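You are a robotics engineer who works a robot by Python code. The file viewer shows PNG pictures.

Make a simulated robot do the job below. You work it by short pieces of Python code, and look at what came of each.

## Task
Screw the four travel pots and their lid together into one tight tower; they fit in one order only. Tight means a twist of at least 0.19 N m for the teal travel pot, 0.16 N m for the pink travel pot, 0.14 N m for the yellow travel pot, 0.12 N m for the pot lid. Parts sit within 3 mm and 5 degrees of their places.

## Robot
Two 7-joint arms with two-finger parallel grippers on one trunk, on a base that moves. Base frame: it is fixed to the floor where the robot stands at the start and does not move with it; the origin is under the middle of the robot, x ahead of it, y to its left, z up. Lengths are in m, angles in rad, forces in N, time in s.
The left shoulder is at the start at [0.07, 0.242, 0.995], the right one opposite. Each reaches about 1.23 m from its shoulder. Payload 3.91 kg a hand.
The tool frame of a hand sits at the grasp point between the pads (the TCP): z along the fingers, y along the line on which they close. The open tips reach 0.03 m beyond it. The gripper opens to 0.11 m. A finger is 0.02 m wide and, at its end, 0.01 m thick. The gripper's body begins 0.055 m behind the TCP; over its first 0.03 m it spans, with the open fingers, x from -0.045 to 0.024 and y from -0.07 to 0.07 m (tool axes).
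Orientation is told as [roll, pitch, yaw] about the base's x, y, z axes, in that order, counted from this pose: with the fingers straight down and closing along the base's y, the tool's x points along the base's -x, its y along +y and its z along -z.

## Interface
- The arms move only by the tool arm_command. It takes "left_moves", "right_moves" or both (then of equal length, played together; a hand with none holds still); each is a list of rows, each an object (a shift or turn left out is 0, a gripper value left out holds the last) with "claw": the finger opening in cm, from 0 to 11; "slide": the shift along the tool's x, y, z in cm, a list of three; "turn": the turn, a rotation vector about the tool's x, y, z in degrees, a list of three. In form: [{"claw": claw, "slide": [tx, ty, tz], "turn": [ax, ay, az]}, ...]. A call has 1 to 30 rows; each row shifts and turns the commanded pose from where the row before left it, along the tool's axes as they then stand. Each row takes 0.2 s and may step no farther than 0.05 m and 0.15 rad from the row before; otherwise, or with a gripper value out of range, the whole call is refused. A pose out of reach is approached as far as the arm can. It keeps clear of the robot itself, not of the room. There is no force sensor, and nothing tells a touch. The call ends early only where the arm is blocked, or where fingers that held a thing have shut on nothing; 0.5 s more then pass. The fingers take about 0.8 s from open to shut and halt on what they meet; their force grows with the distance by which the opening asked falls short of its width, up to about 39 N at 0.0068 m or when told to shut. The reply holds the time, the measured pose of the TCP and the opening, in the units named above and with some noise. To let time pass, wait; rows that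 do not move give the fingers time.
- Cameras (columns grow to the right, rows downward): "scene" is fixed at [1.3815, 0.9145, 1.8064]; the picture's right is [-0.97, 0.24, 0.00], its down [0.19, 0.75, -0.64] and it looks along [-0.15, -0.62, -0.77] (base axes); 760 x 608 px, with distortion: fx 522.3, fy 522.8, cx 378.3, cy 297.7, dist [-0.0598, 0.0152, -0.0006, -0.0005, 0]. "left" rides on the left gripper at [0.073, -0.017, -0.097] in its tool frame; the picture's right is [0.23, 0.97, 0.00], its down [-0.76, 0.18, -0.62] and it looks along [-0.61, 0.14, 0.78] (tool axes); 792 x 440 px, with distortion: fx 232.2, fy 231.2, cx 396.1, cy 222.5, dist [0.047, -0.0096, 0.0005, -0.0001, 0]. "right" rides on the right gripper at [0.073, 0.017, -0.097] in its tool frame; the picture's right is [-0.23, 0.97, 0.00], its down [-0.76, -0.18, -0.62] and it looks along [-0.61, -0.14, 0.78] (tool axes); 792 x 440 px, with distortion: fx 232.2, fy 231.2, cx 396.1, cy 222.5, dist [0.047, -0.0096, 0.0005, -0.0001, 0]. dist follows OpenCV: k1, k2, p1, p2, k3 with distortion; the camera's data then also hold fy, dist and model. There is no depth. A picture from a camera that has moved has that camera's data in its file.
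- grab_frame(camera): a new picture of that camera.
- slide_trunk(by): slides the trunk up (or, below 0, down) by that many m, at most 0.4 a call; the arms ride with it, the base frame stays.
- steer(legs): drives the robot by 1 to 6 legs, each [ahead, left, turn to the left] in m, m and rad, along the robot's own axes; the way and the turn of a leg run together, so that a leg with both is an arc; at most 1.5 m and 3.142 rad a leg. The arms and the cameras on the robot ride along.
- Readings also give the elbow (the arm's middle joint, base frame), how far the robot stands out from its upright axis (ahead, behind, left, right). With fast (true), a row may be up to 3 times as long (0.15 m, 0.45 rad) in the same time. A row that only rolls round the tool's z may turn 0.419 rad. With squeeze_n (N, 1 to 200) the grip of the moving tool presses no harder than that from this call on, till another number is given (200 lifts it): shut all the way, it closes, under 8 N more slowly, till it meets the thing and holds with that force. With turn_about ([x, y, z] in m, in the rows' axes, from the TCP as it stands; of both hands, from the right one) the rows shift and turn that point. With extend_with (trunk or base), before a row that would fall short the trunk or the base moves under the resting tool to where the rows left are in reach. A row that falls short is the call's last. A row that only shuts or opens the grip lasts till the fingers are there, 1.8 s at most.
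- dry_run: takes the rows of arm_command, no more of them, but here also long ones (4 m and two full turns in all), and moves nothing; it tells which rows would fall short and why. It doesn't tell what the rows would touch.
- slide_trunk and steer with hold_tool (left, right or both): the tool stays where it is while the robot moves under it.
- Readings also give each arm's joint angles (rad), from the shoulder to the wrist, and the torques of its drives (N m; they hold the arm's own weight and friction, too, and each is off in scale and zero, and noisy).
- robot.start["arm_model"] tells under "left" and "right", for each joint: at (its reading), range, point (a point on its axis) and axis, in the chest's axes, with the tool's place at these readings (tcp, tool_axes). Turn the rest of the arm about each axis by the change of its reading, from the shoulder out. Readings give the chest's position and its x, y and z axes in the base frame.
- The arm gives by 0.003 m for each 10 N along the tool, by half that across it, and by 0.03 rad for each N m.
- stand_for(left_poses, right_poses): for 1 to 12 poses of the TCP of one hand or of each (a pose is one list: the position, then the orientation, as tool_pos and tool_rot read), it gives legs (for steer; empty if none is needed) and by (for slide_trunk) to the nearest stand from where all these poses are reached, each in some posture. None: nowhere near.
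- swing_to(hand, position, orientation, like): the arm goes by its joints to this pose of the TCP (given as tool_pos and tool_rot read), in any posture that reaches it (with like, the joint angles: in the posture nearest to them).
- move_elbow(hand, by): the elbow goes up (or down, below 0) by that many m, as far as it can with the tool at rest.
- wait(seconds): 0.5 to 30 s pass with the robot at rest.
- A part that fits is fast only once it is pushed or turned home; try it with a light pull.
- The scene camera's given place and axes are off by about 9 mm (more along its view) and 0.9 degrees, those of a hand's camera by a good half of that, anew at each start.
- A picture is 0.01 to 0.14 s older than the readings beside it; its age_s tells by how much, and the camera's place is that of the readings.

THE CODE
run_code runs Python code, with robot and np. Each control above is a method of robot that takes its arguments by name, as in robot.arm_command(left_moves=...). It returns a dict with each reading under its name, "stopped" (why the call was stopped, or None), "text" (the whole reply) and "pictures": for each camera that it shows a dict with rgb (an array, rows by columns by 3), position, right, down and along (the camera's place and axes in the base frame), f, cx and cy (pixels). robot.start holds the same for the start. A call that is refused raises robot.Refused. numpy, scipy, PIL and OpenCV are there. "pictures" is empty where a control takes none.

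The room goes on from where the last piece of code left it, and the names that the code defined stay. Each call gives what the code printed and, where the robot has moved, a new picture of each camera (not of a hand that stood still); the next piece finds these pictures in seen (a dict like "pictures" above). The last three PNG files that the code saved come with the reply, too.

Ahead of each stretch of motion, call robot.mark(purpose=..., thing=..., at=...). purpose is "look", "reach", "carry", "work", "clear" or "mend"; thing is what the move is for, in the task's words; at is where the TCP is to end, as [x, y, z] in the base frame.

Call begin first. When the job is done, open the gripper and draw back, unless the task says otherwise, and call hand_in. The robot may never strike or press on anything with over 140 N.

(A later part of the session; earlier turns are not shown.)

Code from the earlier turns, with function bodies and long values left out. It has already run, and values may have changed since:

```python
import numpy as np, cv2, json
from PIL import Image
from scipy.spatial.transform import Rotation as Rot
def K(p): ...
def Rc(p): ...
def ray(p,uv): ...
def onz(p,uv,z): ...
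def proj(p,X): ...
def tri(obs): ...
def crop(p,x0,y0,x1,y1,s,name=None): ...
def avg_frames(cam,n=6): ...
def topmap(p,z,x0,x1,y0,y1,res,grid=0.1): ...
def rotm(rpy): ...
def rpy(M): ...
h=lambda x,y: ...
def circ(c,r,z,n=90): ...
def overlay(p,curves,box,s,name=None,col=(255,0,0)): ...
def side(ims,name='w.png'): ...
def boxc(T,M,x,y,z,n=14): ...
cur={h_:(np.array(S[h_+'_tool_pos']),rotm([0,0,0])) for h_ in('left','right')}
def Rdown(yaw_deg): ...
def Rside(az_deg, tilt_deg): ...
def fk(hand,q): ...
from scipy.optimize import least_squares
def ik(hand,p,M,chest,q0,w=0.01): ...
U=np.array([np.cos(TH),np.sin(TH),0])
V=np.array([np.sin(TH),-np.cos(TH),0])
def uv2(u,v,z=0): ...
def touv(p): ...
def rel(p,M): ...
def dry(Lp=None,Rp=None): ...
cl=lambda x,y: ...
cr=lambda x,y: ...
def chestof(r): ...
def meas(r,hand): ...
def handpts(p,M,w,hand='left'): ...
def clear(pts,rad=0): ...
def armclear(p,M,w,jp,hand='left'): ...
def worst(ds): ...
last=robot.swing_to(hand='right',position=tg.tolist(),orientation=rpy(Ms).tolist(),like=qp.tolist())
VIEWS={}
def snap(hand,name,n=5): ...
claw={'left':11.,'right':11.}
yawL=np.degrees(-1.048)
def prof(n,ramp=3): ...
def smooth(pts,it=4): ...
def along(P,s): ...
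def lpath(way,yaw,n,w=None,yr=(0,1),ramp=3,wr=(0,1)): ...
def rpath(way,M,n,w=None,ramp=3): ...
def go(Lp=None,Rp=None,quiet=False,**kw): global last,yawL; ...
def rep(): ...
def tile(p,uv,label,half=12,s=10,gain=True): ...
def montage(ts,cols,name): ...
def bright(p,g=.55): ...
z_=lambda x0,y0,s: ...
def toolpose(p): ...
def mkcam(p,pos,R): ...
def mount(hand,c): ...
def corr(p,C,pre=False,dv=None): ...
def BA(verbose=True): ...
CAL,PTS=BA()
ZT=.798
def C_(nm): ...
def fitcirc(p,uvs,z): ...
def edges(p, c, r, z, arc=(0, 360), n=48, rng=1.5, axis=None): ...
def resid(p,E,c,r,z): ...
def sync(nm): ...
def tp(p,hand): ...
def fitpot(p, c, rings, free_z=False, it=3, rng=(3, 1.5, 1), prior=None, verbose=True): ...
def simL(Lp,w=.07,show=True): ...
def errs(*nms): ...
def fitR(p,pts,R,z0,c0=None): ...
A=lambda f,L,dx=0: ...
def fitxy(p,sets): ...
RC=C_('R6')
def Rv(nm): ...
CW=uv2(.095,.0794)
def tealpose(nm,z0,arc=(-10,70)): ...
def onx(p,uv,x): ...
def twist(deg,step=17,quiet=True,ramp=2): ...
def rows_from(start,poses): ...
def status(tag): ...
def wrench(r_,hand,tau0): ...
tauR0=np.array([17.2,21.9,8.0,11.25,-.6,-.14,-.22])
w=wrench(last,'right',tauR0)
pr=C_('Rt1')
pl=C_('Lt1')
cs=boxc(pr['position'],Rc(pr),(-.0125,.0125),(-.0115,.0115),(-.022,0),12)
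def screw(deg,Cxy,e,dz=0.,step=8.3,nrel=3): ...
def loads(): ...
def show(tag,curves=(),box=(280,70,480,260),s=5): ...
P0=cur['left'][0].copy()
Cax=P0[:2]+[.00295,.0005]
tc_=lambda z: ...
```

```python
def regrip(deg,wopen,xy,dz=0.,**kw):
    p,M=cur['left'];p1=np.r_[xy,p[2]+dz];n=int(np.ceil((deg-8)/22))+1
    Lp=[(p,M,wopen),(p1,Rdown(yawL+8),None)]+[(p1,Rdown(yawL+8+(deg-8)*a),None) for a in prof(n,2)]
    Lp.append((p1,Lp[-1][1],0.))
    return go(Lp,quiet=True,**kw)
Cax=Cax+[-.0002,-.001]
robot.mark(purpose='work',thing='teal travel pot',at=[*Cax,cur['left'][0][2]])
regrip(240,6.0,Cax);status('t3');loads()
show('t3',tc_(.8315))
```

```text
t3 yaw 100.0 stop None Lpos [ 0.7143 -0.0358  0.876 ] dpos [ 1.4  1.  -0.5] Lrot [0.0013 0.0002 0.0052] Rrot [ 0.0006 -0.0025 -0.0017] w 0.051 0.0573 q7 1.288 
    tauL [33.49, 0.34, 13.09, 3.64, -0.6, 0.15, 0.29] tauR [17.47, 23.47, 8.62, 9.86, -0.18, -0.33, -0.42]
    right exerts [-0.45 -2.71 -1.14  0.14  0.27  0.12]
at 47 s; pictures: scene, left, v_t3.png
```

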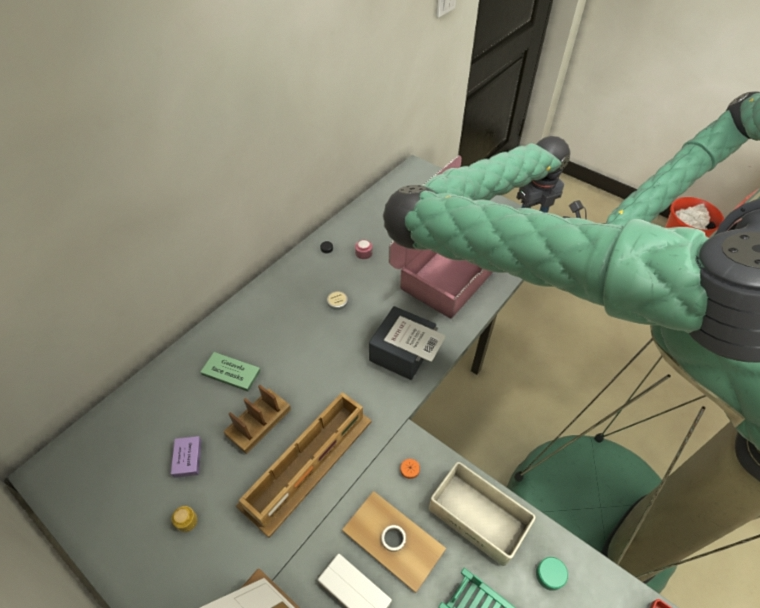

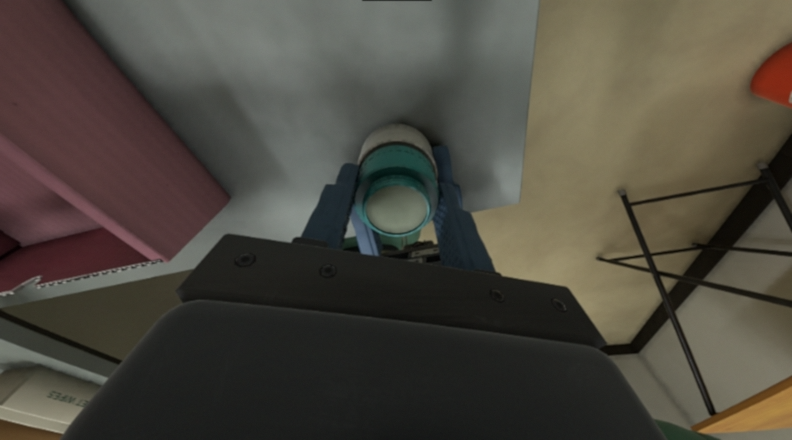

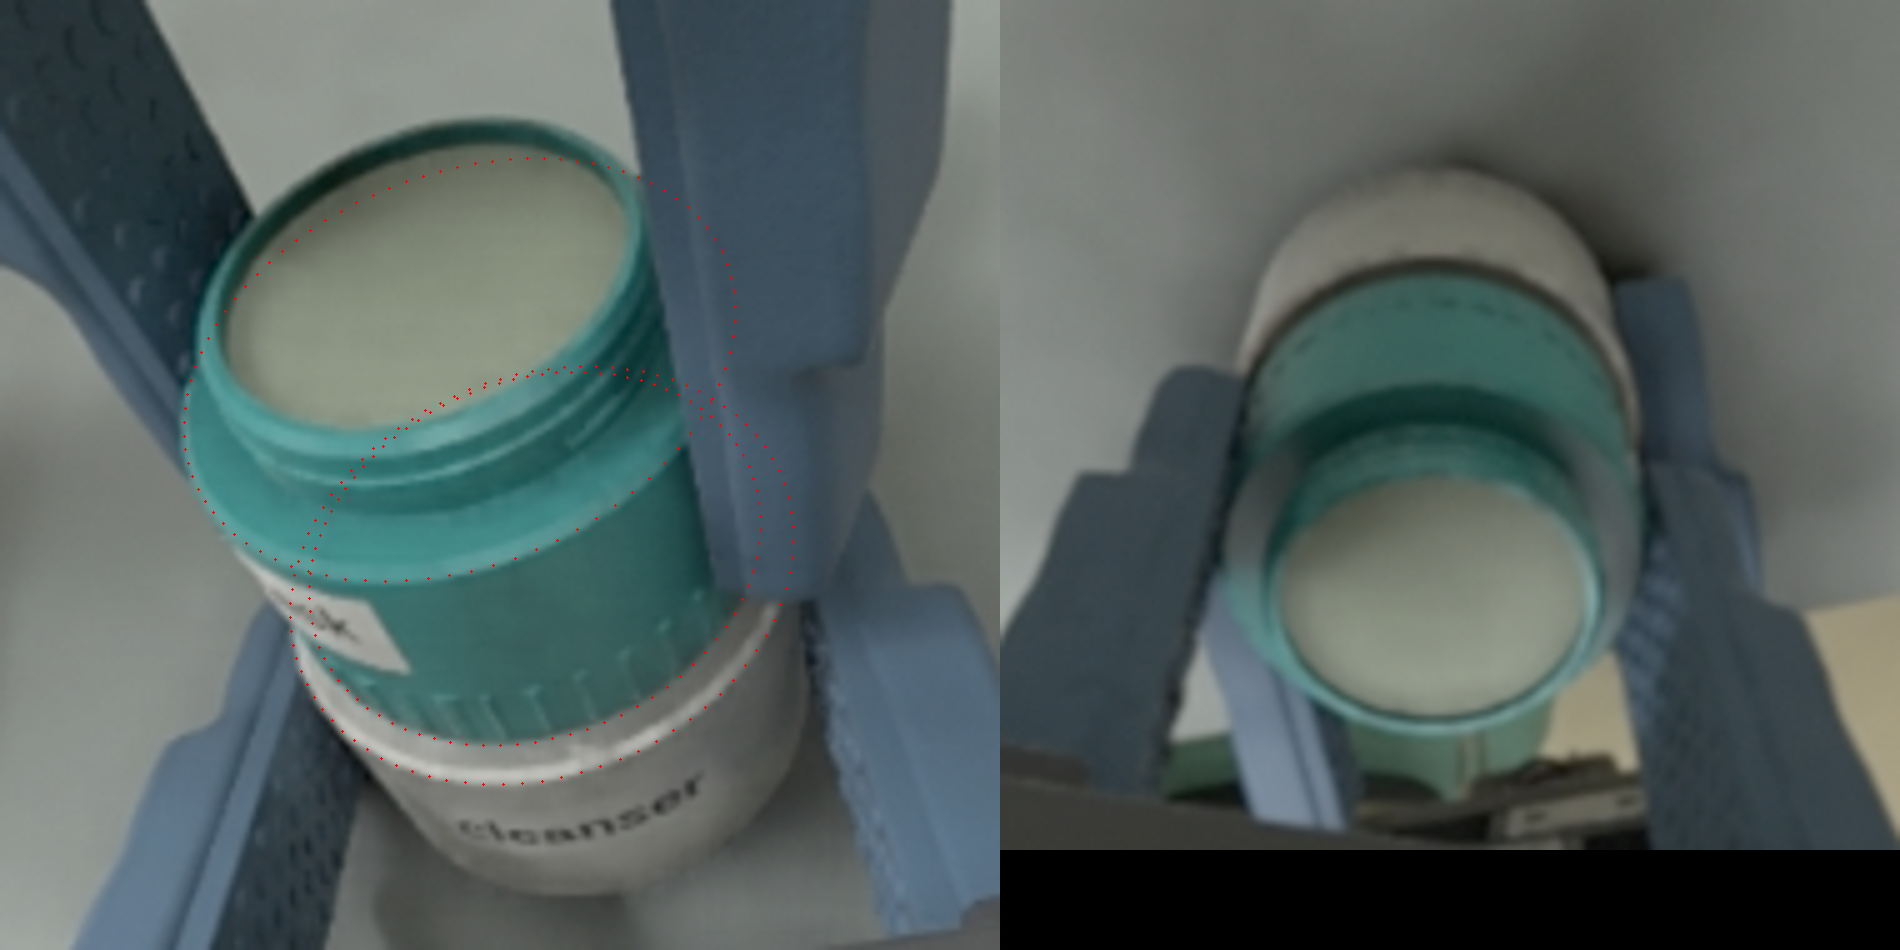

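```python
zq=z_(280,70,5)
def fithand(yaw,w,lines,tips):
    M=Rdown(yaw)
    def f(x):
        res=[]
        for sx,sy,pts in lines:
            uv=proj(RC,[x+M@np.array([sx*.0095,sy*w/2,z]) for z in np.linspace(-.005,.03,40)])
            for q in pts:
                q=zq(*q);j=min(38,np.linalg.norm(uv-q,axis=1).argmin());t=uv[j+1]-uv[j];t/=np.linalg.norm(t);e=q-uv[j];res.append(e[0]*t[1]-e[1]*t[0])
        for sx,sy,q in tips: res+=list(proj(RC,x+M@np.array([sx*.0095,sy*w/2,.03]))[0]-zq(*q))
        return np.array(res)
    s=least_squares(f,CW+[0,0,.876],x_scale=.001);print('hand',touv(s.x),'pot in hand',(M.T@(CW-s.x))[:2]*1e3,np.round(s.fun,1))
for sy in(-1,1): print(sy,proj(RC,CW+[0,0,.876]+Rdown(100)@np.array([-.0095,sy*.0255,.03])))
fithand(100,.051,[(-1,1,[(612,0),(715,580)]),(-1,-1,[(0,130),(185,395)]),(1,-1,[(112,0),(250,218)])],[(-1,1,(715,585))])
def inhand(nm,rc,ztop,guess=(398,204)):
    p=C_(nm);T,M=toolpose(VIEWS[nm]);z=T[2]+ztop
    x=fitpot(p,onz(p,guess,z),[(rc,z,(0,360))],rng=(4,2,1),verbose=False);return (M.T@(np.r_[x[:2],z]-T))[:2]*1e3
for nm,zt,g in(('L7',-.0088,(398,202)),('Lt1',-.0088,(398,204)),('Lt2',-.0085,(398,204)),('Lt3',-.0097,(396.5,209))): print(nm,inhand(nm,.0173,zt,g),toolpose(VIEWS[nm])[0])
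```

```text
-1 [[327.5503 166.3212]]
1 [[419.1659 184.1236]]
hand [0.0937 0.0763 0.8778] pot in hand [ 2.1536 -2.6308] [ 1.   0.1  2.   1.8 -4.7 -0.5  0.1 -0. ]
L7 [ 1.3349 -0.0635] [ 0.7112 -0.0362  0.8797]
Lt1 [0.1094 0.6402] [ 0.7125 -0.0366  0.8764]
Lt2 [ 2.921  -0.6062] [ 0.7115 -0.0368  0.8748]
Lt3 [-4.6084  0.4343] [ 0.7143 -0.0358  0.876 ]
at 47 s; pictures: none, as the robot has not moved
```

```python
ims=[]
for nm,yw,e,z in(('Rt3',100,-.003,.8765),('Rt1',-20,.0005,.8765)):
    M=Rdown(yw);T=CW+[0,0,z]-M[:,0]*e;cs=[]
    for sy in(-1,1): cs+=boxc(T,M,(-.0095,.0095),(sy*.0255,)*2,(-.0,.03),12)
    ims.append(overlay(bright(Rv(nm),.6),cs,(240,30,470,240),4))
side(ims)
```

```text
at 47 s; pictures: w.png
```

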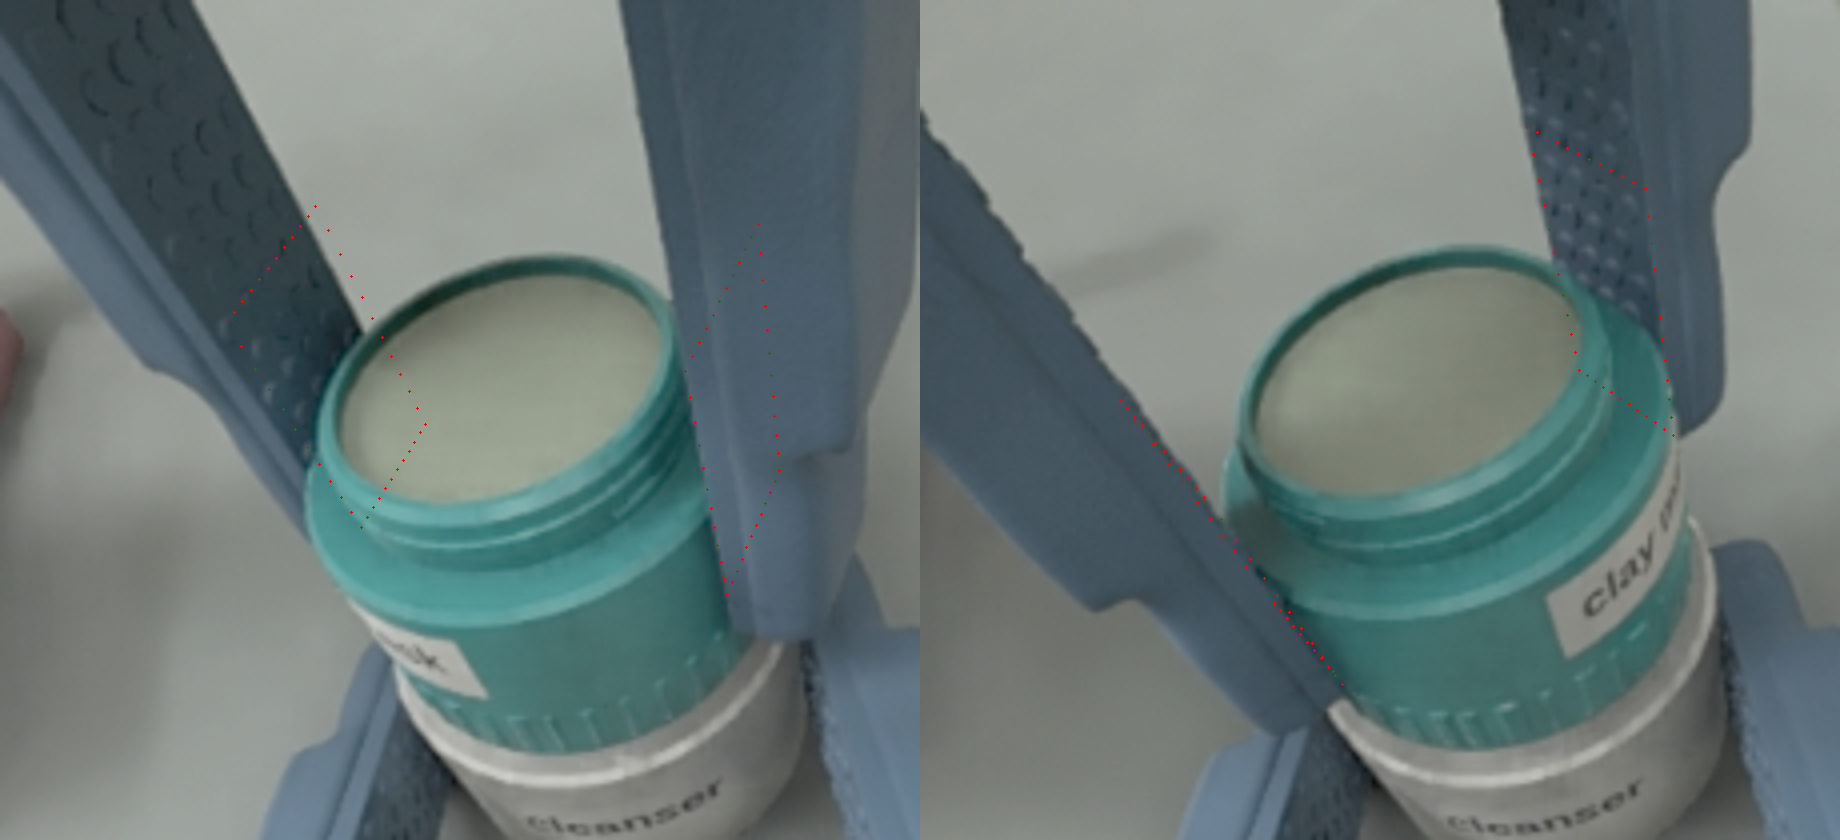

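```python
e=(-.0025,0);Cax3=(cur['left'][0]+cur['left'][1]@np.array([*e,0]))[:2];print(Cax3-Cax)
robot.mark(purpose='work',thing='teal travel pot',at=cur['left'][0].tolist())
screw(80,Cax3+[0,-.0008],e,dz=-.0008);status('t4');loads()
show('t4',tc_(.8305))
```

```text
[-0.0004  0.0025]
t4 yaw 20.0 stop None Lpos [ 0.7116 -0.0364  0.8743] dpos [ 1.4 -0.4 -1.4] Lrot [ 0.003  -0.0026  0.0042] Rrot [ 0.0019 -0.0027 -0.0055] w 0.051 0.0573 q7 -0.061 
    tauL [34.23, 1.03, 13.69, 2.37, -0.69, -0.48, 0.31] tauR [16.45, 20.57, 8.63, 11.24, -0.99, -0.07, -0.35]
    right exerts [ 1.56  0.35 -0.07 -0.27 -0.02 -0.04]
at 50 s; pictures: scene, left, v_t4.png
```

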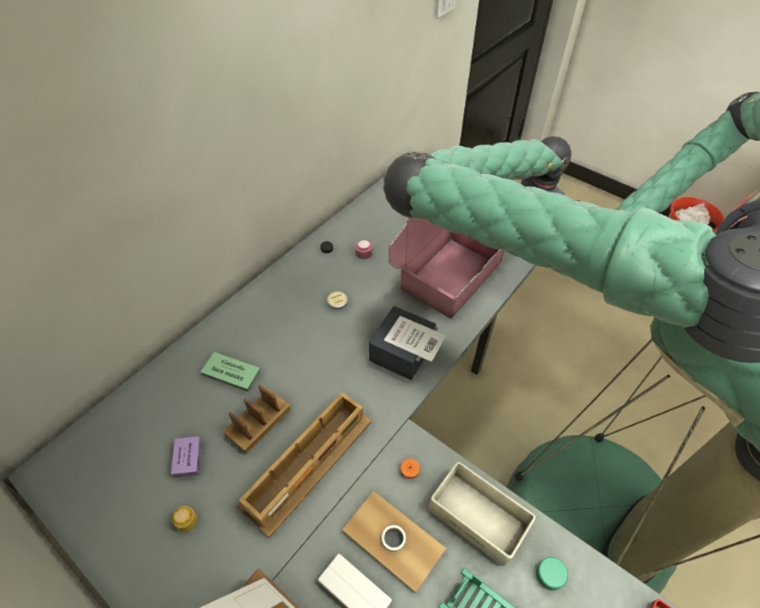

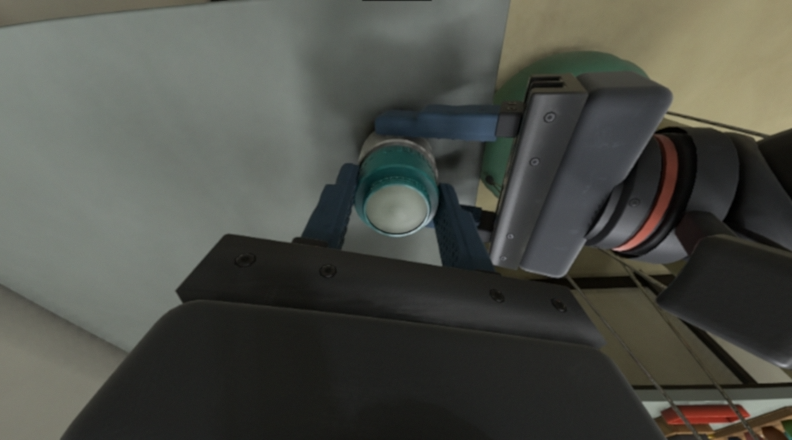

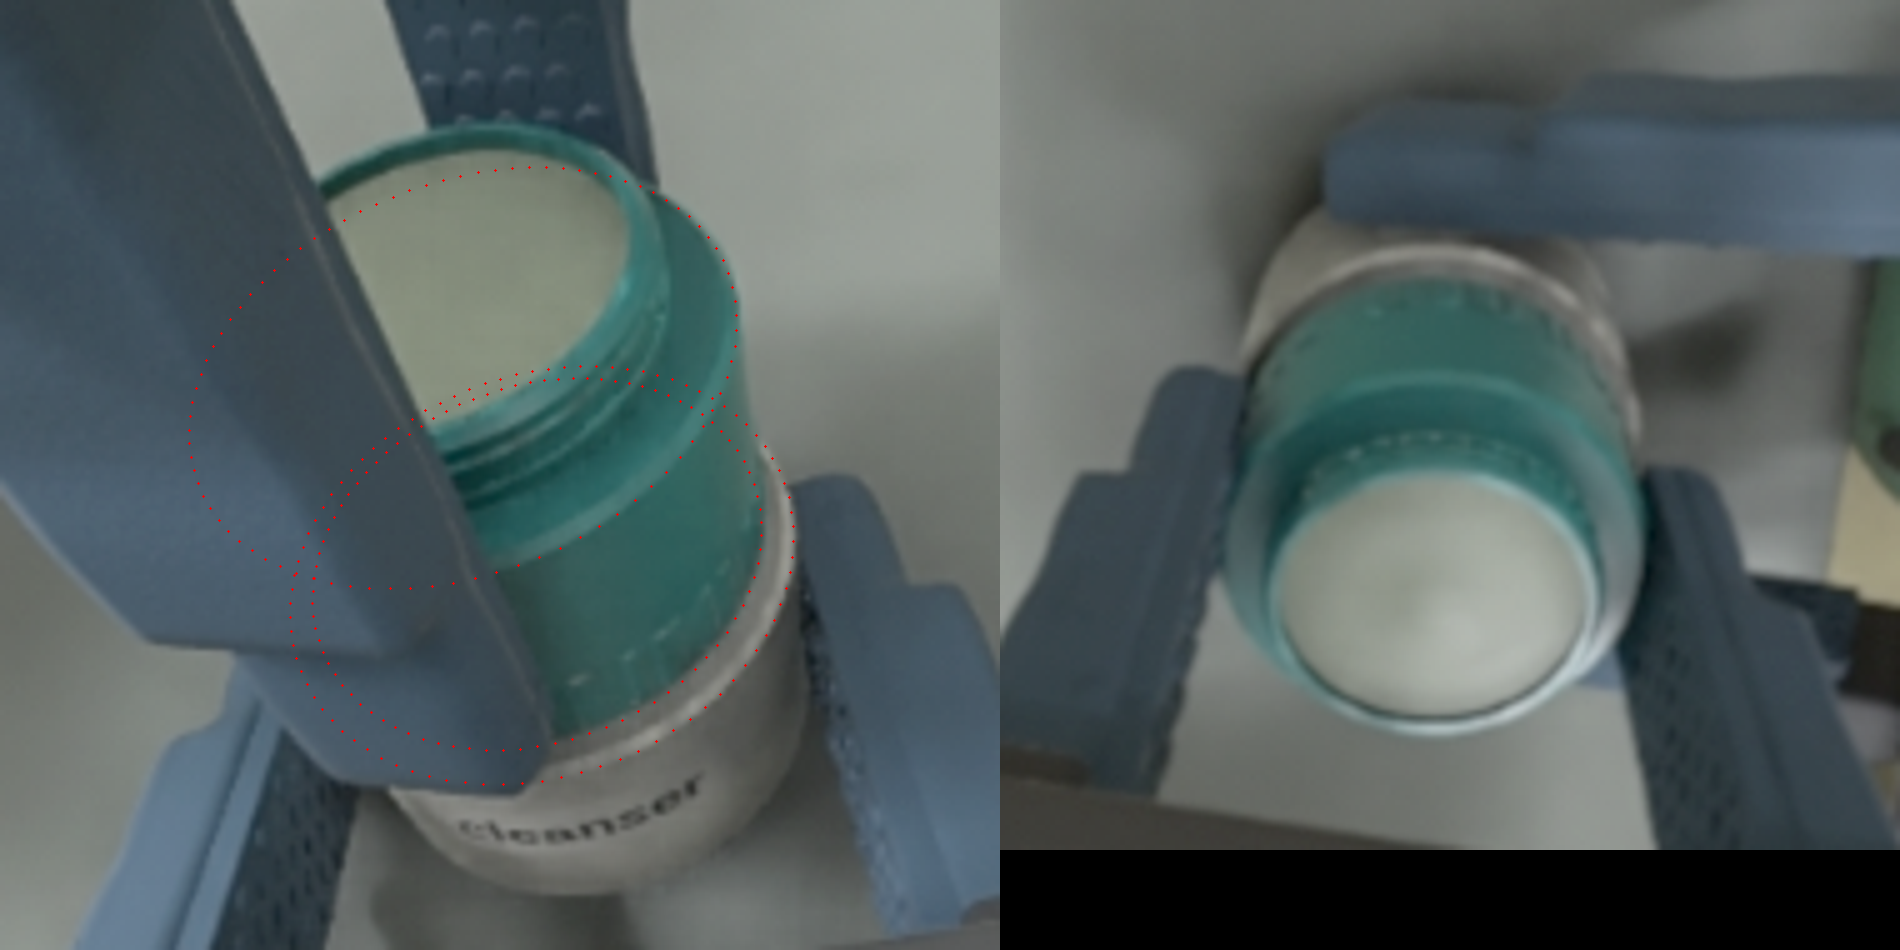

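```python
Cax3=Cax3+[.0004,-.0008]
screw(70,Cax3,e,dz=-.0005);status('t5');loads()
show('t5',tc_(.8305))
```

```text
t5 yaw -50.0 stop None Lpos [ 0.7115 -0.0331  0.8722] dpos [ 0.2  0.1 -3. ] Lrot [-0.0018 -0.0011  0.0013] Rrot [-0.0029 -0.0007 -0.0003] w 0.051 0.0573 q7 -1.257 
    tauL [32.64, 2.08, 11.85, 2.42, -0.05, 0.33, 0.27] tauR [17.89, 22.69, 7.99, 10.41, -0.74, -0.48, -0.18]
    right exerts [-0.95 -1.15  0.12 -0.11 -0.11 -0.02]
at 53 s; pictures: scene, left, v_t5.png
```

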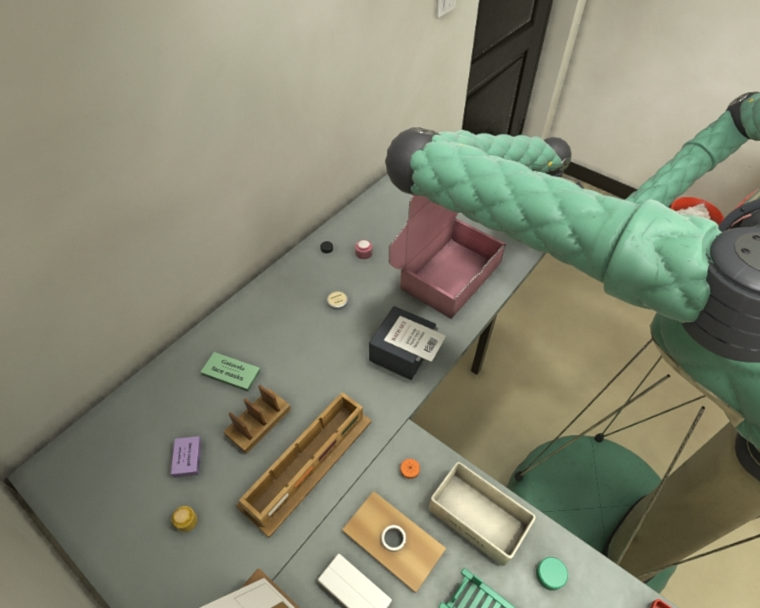

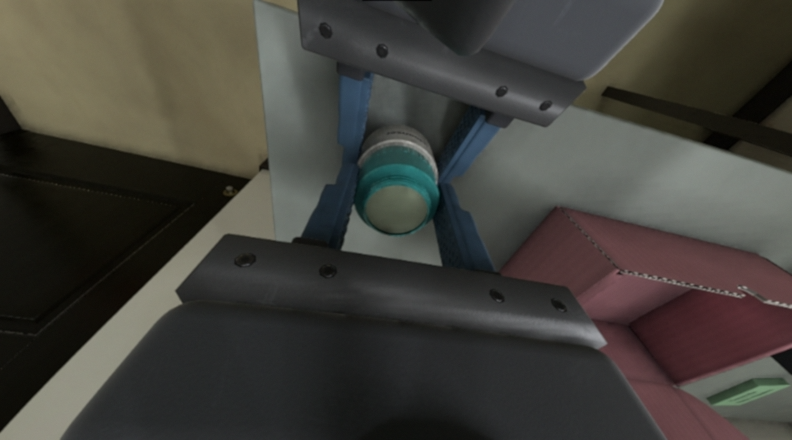

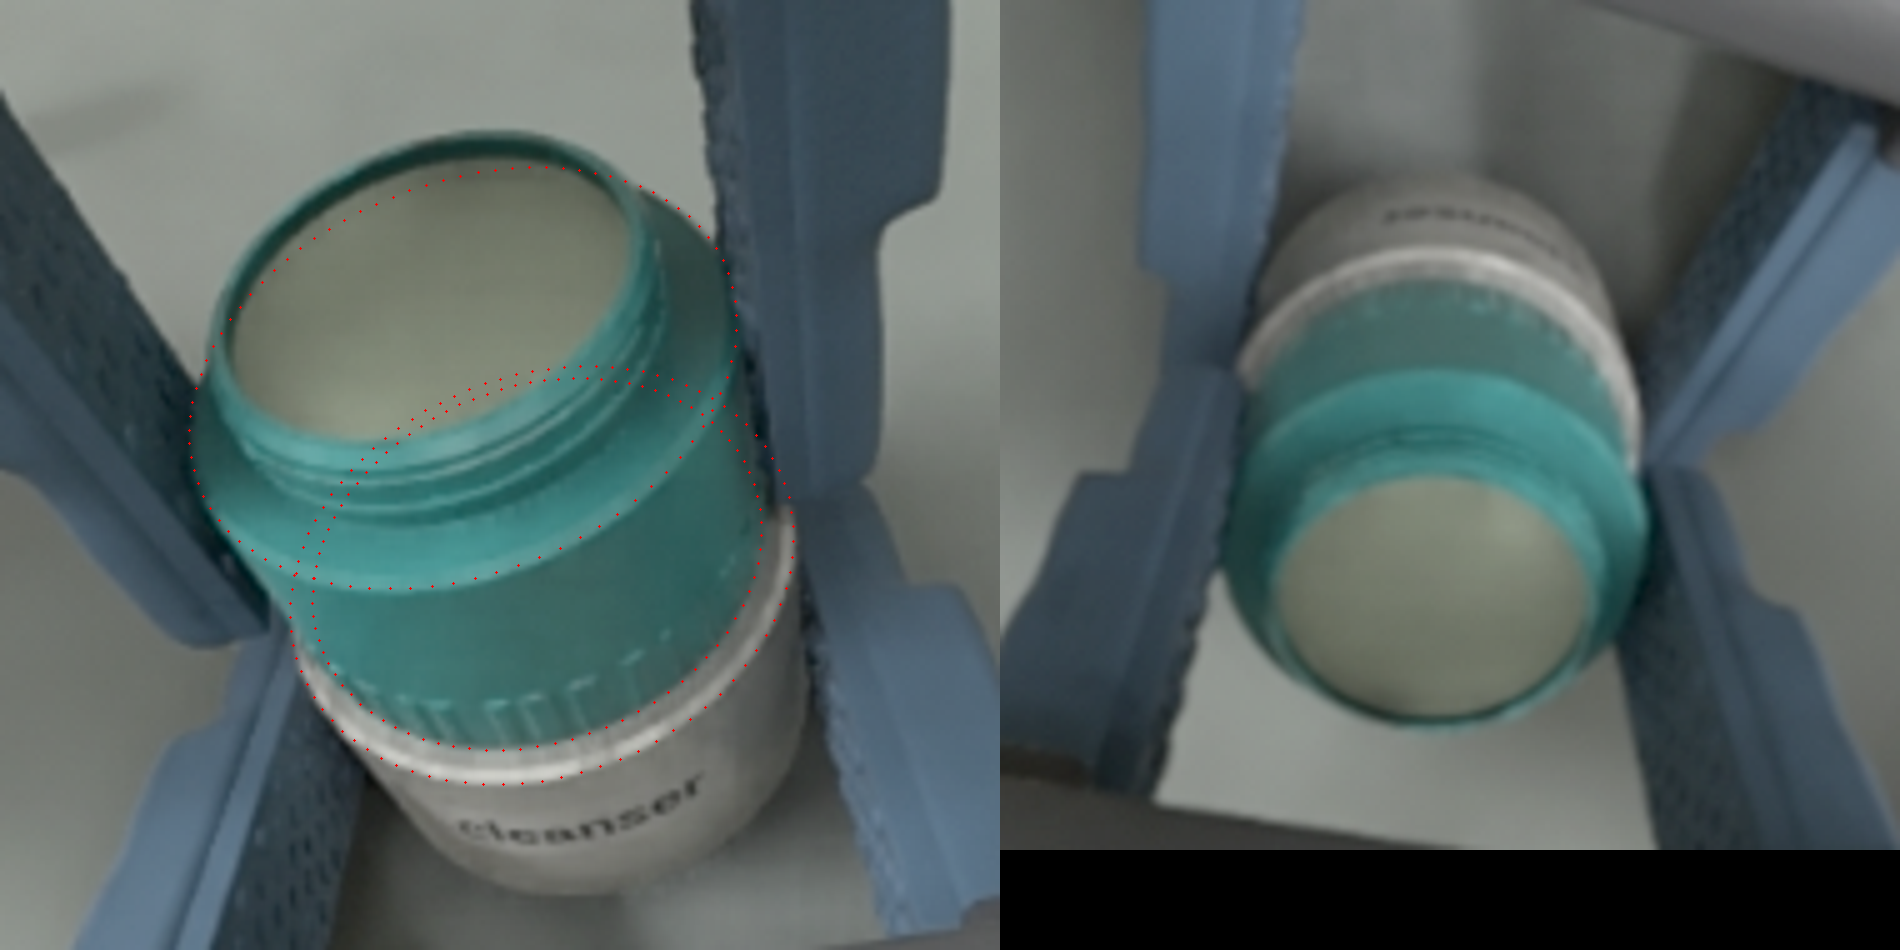

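```python
screw(48,Cax3,e,dz=-.001);status('t6');loads();tag='t6'
if abs(last['left_joint torques'][6]-.31)<.25:
    screw(47,Cax3,e,dz=-.0003);status('t7');loads();tag='t7'
show(tag,tc_(.83))
```

```text
t6 yaw -98.0 stop None Lpos [ 0.7136 -0.032   0.8728] dpos [ 0.4  0.7 -1.4] Lrot [-0.0018  0.002   0.0095] Rrot [ 0.0007  0.0006 -0.0044] w 0.0512 0.0573 q7 -2.08 
    tauL [33.57, 3.99, 10.77, 1.58, -0.42, 0.69, 0.09] tauR [18.18, 25.15, 9.49, 10.38, -0.74, -0.49, -0.31]
    right exerts [-3.25 -3.24  1.89  0.16 -0.01  0.53]
t7 yaw -145.0 stop None Lpos [ 0.715  -0.0324  0.871 ] dpos [ 0.1  1.3 -2.9] Lrot [ 0.0023 -0.0038  0.0145] Rrot [-0.0004 -0.0002 -0.0131] w 0.0519 0.0573 q7 -2.89 
    tauL [33.34, 2.34, 12.31, 1.53, -0.43, -0.19, -0.05] tauR [17.39, 21.3, 6.76, 12.71, -0.83, 0.41, -0.33]
    right exerts [-0.83  2.14  0.99  0.02 -0.05  0.47]
at 57 s; pictures: scene, left, v_t7.png
```

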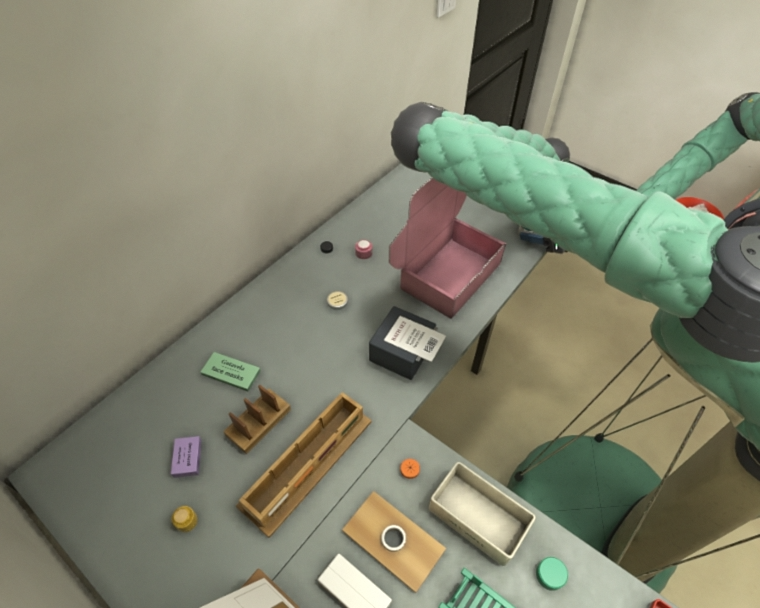

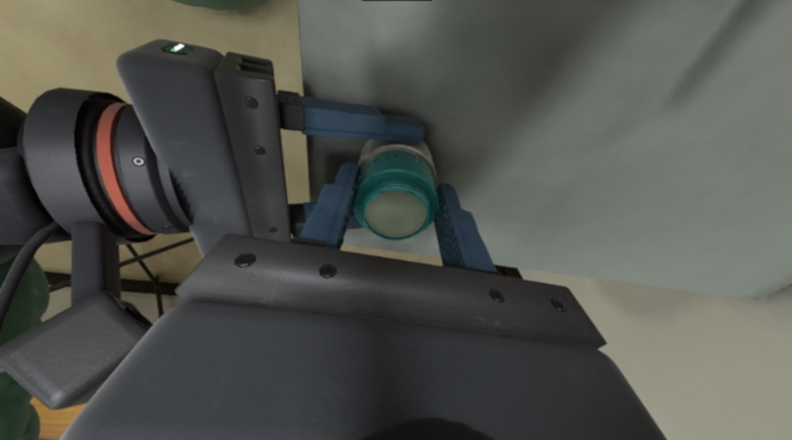

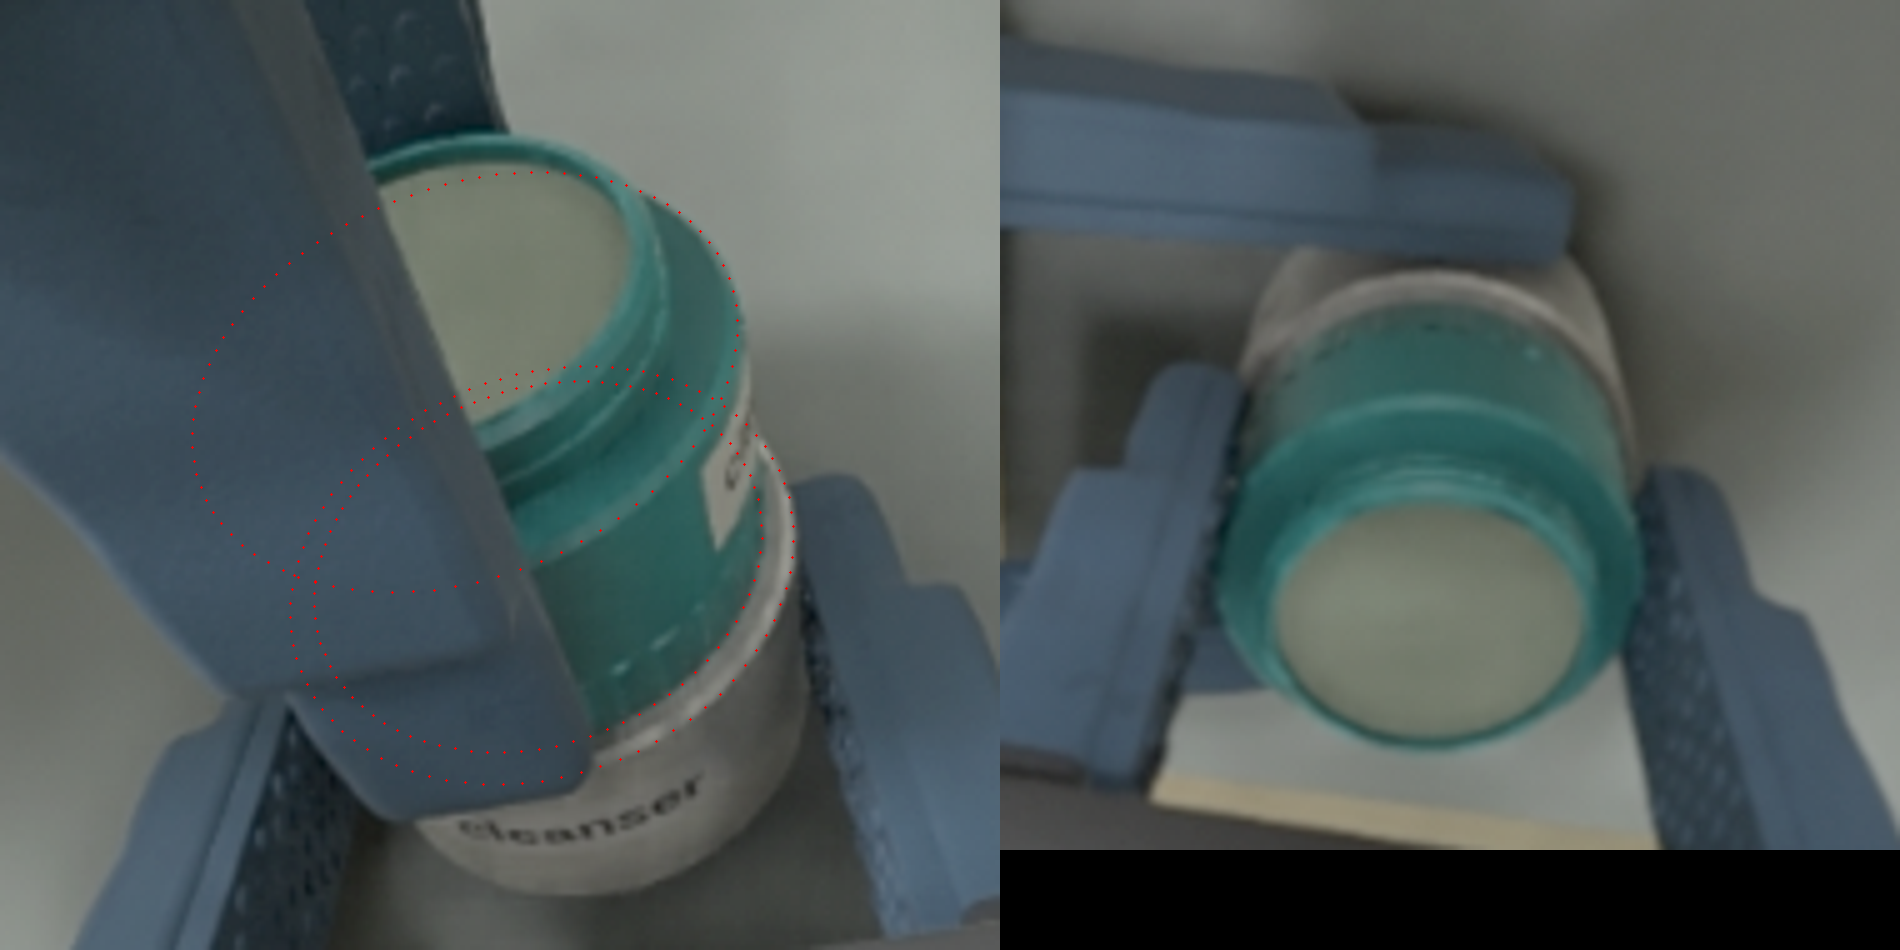

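```python
def unwrap(nm,R_,z0,z1,c=None,s=4):
    c=CW if c is None else c
    a0=np.arctan2(*(RC['position'][:2]-c[:2])[::-1]);t=a0+np.radians(np.arange(-70,70,1/s));zs=np.arange(z1,z0,-R_*np.radians(1/s))
    Tt,Z=np.meshgrid(t,zs);uv=proj(RC,np.stack([c[0]+R_*np.cos(Tt),c[1]+R_*np.sin(Tt),Z],-1).reshape(-1,3)).reshape(*Z.shape,2).astype(np.float32)
    im=np.ascontiguousarray(cv2.remap(bright(VIEWS[nm],.7)['rgb'],uv[...,0],uv[...,1],cv2.INTER_CUBIC))
    for k in range(0,140,10): cv2.line(im,(k*s,0),(k*s,8),(255,0,0),1)
    cv2.putText(im,nm,(3,25),0,.5,(255,255,0),1);return Image.fromarray(im)
montage([unwrap(n,.0257,.829,.861) for n in('Rt1','Rt5','Rt6','Rt7')],1,'w.png')
rows_=[];rhs=[];Tr0=toolpose(VIEWS['R8'])[0]
for ln,rn,pix in(('L7','R8',560),('Lt1','Rt1',570),('Lt2','Rt2',571),('Lt3','Rt3',597),('Lt4','Rt4',597),('Lt5','Rt5',595),('Lt7','Rt7',620)):
    T,M=toolpose(VIEWS[ln]);dr=toolpose(VIEWS[rn])[0]-Tr0;print(ln,np.round(dr*1e3,1))
    for k in(0,1):
        rows_.append([M[k,0],M[k,1],-(k==0),-(k==1)]);rhs.append(-T[k]+dr[k]+M[k,0]*(pix-560)*.00012)
sol=np.linalg.lstsq(np.array(rows_,float),np.array(rhs),rcond=None)[0];print(sol,np.round((np.array(rows_,float)@sol-rhs)*1e3,1))
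PINK=np.r_[PTS['pink'][:2],ZT]
p0=cur['left'][0];claw['left']=6.2
Lp=lpath([p0+[0,0,.12],uv2(.13,.09,1.17),uv2(.30,.24,1.20),uv2(.4436,.39,1.16),PINK+[0,0,.19],PINK+[0,0,.09]],38,29,7.0,yr=(.05,.97));simL(Lp);print(dry(Lp))
```

```text
L7 [0. 0. 0.]
Lt1 [-2.6 -1.4 -1.4]
Lt2 [-1.3 -1.2 -0.5]
Lt3 [-1.5 -0.9 -0.5]
Lt4 [-0.6 -0.5  0.4]
Lt5 [-1.3 -0.6 -0.3]
Lt7 [-0.1 -1.3 -0.7]
[ 0.003   0.0004  0.7138 -0.0344] [ 0.4 -1.7 -0.2  0.2  0.5 -0.5  1.3  0.9 -0.4 -0.6  0.1  1.2 -1.9  0.5]
end q [ 1.5442  0.5602 -2.0549  1.462  -1.5351  1.0711 -0.5326] elbow [0.8019 0.1307 1.316 ] {'lid': 0.045, 'flaps': 0.081, 'box': 0.105, 'wall': 0.099} max step 3.65 7.59
every row is in reach
at 57 s; pictures: scene, w.png
```

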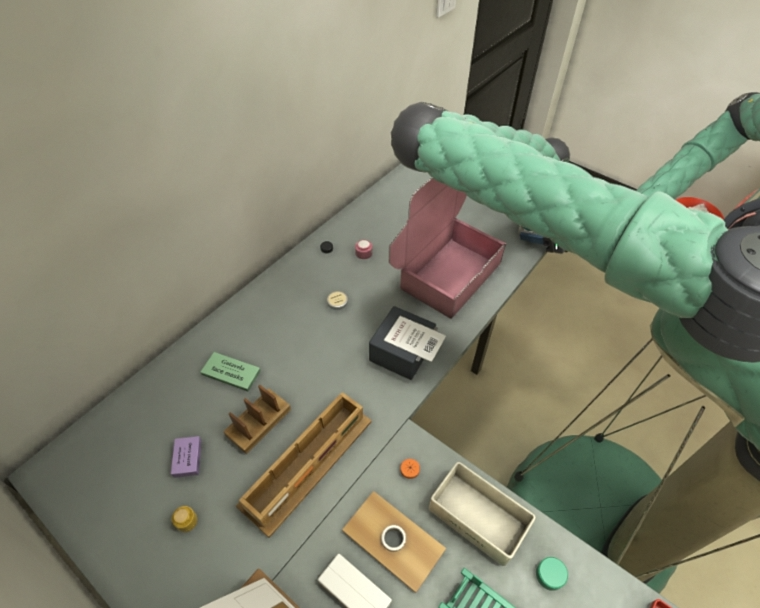

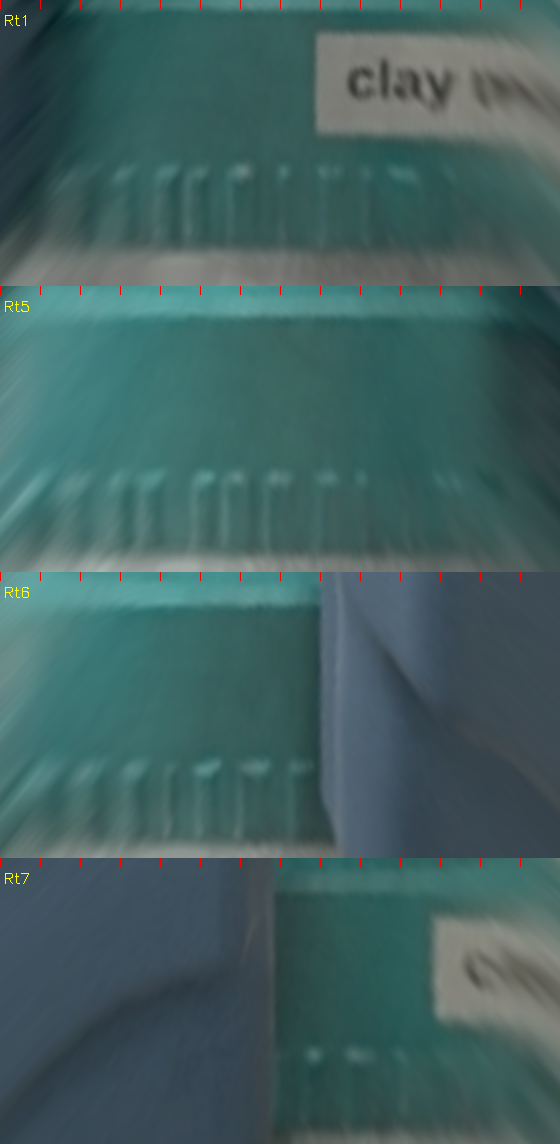

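```python
robot.mark(purpose='clear',thing='teal travel pot',at=cur['left'][0].tolist())
go([cur['left']+(6.2,)],quiet=True)
robot.mark(purpose='reach',thing='pink travel pot',at=Lp[-1][0].tolist())
go(Lp);status('p0');loads()
side([overlay(bright(Rv('Rp0'),.7),tc_(.83),(280,70,480,260),5),crop(bright(VIEWS['Lp0'],.7),345,105,455,215,8)])
```

```text
t 63.6 stopped None {"left joints allow a turn about the tool's z of": [2.443, -3.665]}
  left [ 1.1814 -0.0621  0.8841] err mm [ 1.7  1.7 -3.9] rot err [ 0.0029 -0.0053  0.0018] w 0.0684
    q [1.602, 0.548, -2.135, 1.494, -1.504, 1.028, -0.508] tau [38.27, 2.37, 12.25, -1.85, -0.47, -0.33, 0.23] elbow uv [0.8033 0.1329 1.3402]
  right [ 0.7014 -0.0185  0.8217] err mm [-1.  -1.2 -1. ] rot err [-0.0005 -0.0013 -0.0027] w 0.0573
    q [0.817, 1.0, -1.799, 2.18, -0.632, -1.18, -1.283] tau [16.73, 20.01, 8.07, 9.81, -0.69, -0.22, -0.14] elbow uv [-0.3307 -0.2761  1.1164]
p0 yaw 38.0 stop None Lpos [ 1.1798 -0.0623  0.8868] dpos [ 0.2  1.5 -1.2] Lrot [ 0.0053 -0.0038 -0.0001] Rrot [ 0.0002 -0.002  -0.002 ] w 0.0684 0.0573 q7 -0.508 
    tauL [38.27, 2.37, 12.25, -1.85, -0.47, -0.33, 0.23] tauR [16.73, 20.01, 8.07, 9.81, -0.69, -0.22, -0.14]
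    right exerts [ 3.25 -0.82 -2.73 -0.31 -0.12 -0.42]
at 64 s; pictures: scene, left, w.png
```

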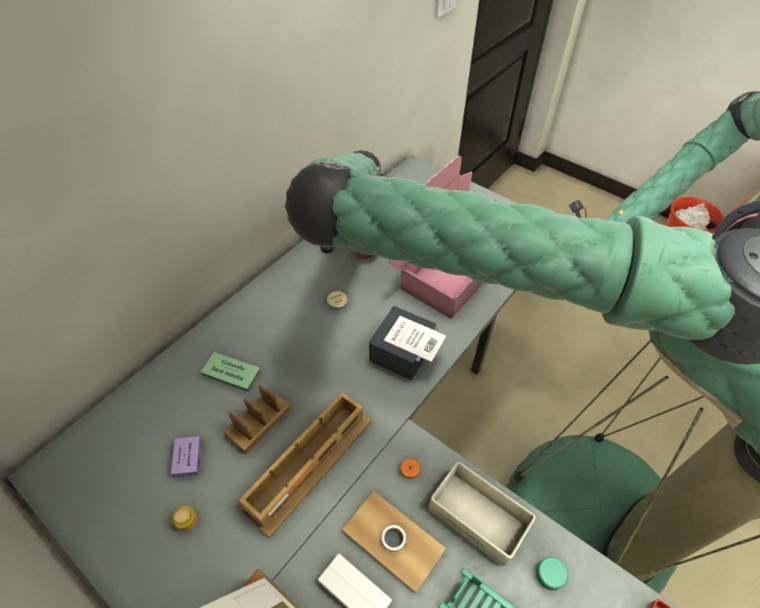

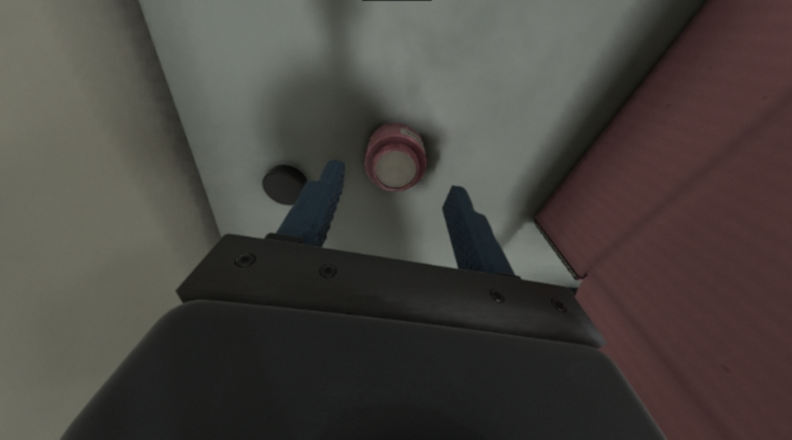

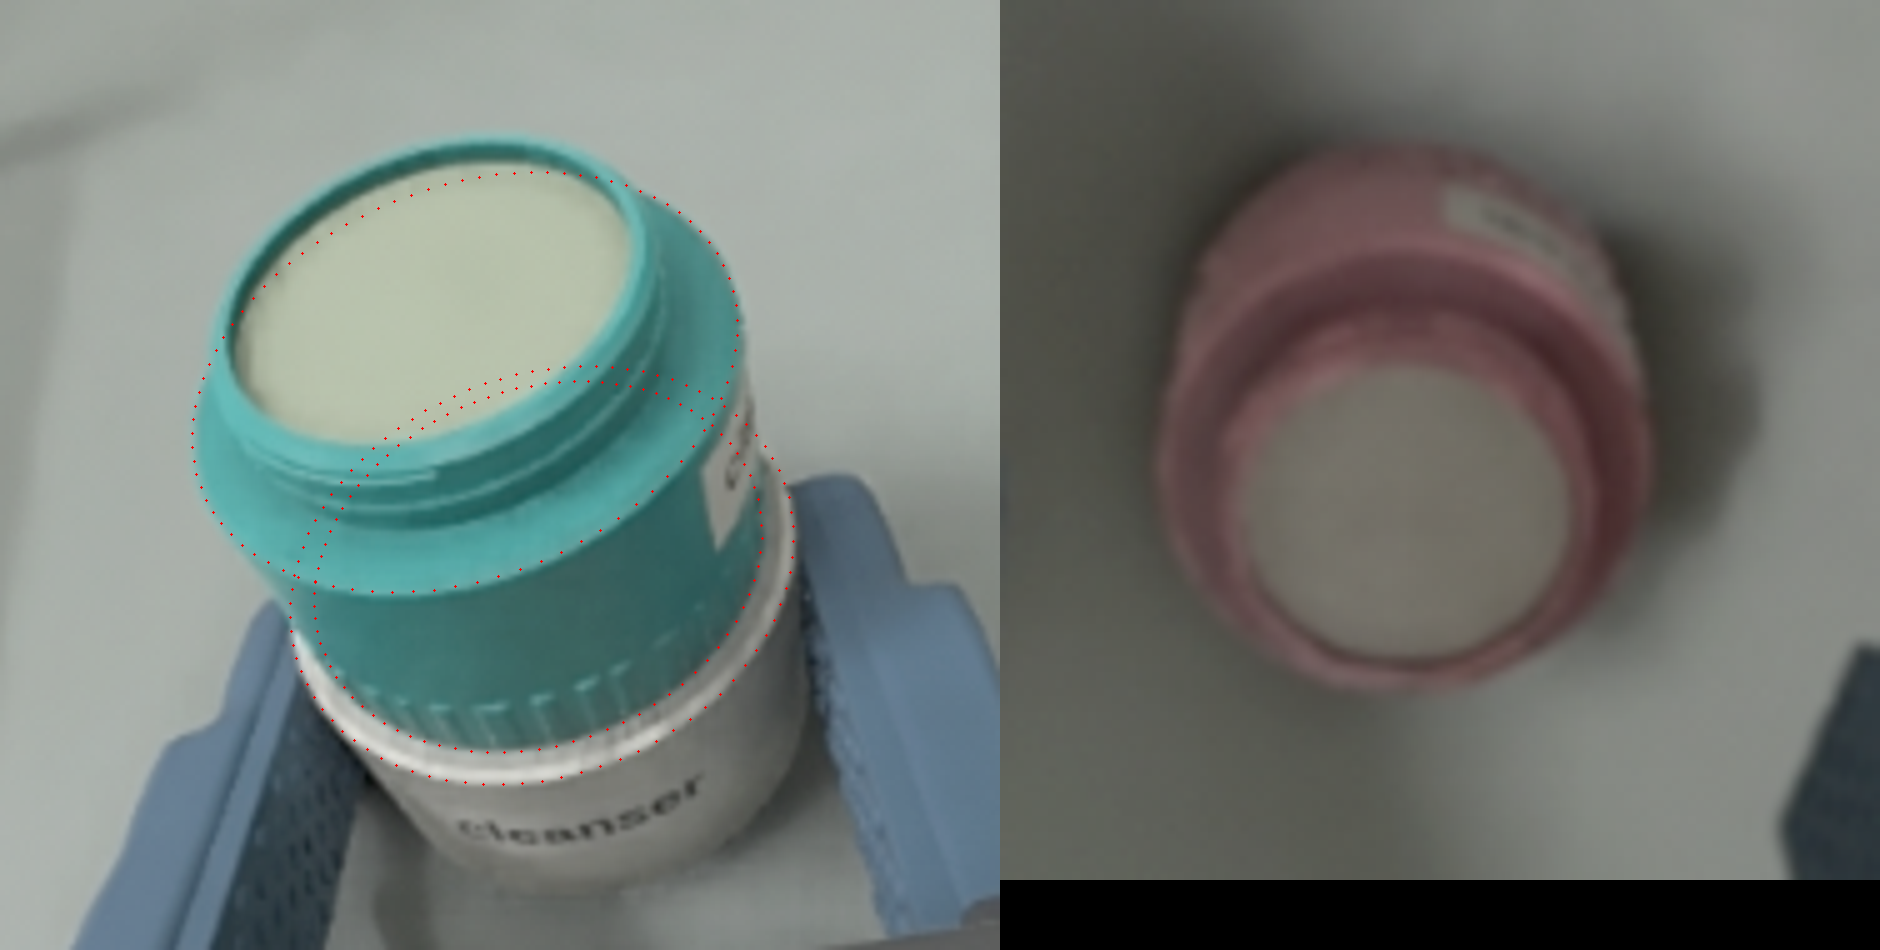

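```python
zl=z_(345,105,8);p=C_('Lp0')
base=A(zl,[(1210,260),(1290,175),(1410,140),(1520,170),(1600,250)],1000)
shd=A(zl,[(1158,470),(1215,315),(1310,245),(1410,227),(1520,258),(1620,360),(1655,470),(1620,585),(1200,595)],1000)
crm=A(zl,[(1242,515),(1290,410),(1410,362),(1525,410),(1572,515),(1525,615),(1405,660),(1288,617)],1000)
s=least_squares(lambda x:np.r_[resid(p,base,x[:2],x[2]-.0003,ZT+.0005),resid(p,shd,x[:2],x[2],x[3]),resid(p,crm,x[:2],x[4],x[5]),(x[5]-.8335)/.001],np.r_[PINK[:2],.023,.827,.015,.834],x_scale=.001)
print(s.x,np.round(s.fun,1));xp=s.x
print('lid',onz(p,(284.5,187),.81),PTS['lid'])
T,M=toolpose(VIEWS['Lp0']);PINK=np.r_[xp[:2],ZT];print('in hand',M.T@(PINK-T))
tgt=PINK+[0,0,.0375]+Rdown(38)[:,0]*.0015-(T-cur['left'][0]);print(tgt-cur['left'][0])
Lp=lpath([tgt+[0,0,.03],tgt],38,6,6.0,ramp=2);simL(Lp)
robot.mark(purpose='reach',thing='pink travel pot',at=tgt.tolist())
go(Lp,quiet=True);status('p1')
pc_=[circ(xp,xp[2],ZT),circ(xp,xp[2],xp[3]),circ(xp,xp[4],xp[5])]
side([overlay(bright(C_('Lp1')),pc_,(310,120,490,280),5),crop(bright(VIEWS['Lp0']),245,145,325,225,10)])
```

```text
[ 1.1804 -0.0632  0.0233  0.8255  0.0149  0.8334] [ 0.1  0.4  0.1 -0.1 -0.2  0.   0.1 -0.4 -0.5  0.1  0.9 -0.1 -0.3 -0.2 -0.1  0.3 -0.1 -0.  -0.3  0.1  0.3 -0.1 -0.1]
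lid [ 1.274  -0.1021  0.81  ] [ 1.2744 -0.1016  0.8097]
in hand [ 0.0006 -0.0012  0.0888]
[-0.0006 -0.0018 -0.0513]
end q [ 1.5342  0.5006 -2.1546  1.4025 -1.4947  0.9728 -0.5424] elbow [0.7768 0.1412 1.3054] {'lid': 0.032, 'flaps': 0.053, 'box': 0.097, 'wall': 0.104} max step 1.22 0.0
p1 yaw 38.0 stop None Lpos [ 1.1798 -0.0641  0.8342] dpos [ 0.7  1.6 -2.5] Lrot [ 0.0042 -0.0011  0.0018] Rrot [-0.0001 -0.0019 -0.0027] w 0.0595 0.0573 q7 -0.522 
    tauL [39.07, 3.65, 11.82, -1.89, -0.48, -0.11, 0.32] tauR [16.29, 18.67, 9.19, 9.66, -0.31, 0.25, -0.2]
at 65 s; pictures: scene, left, w.png
```

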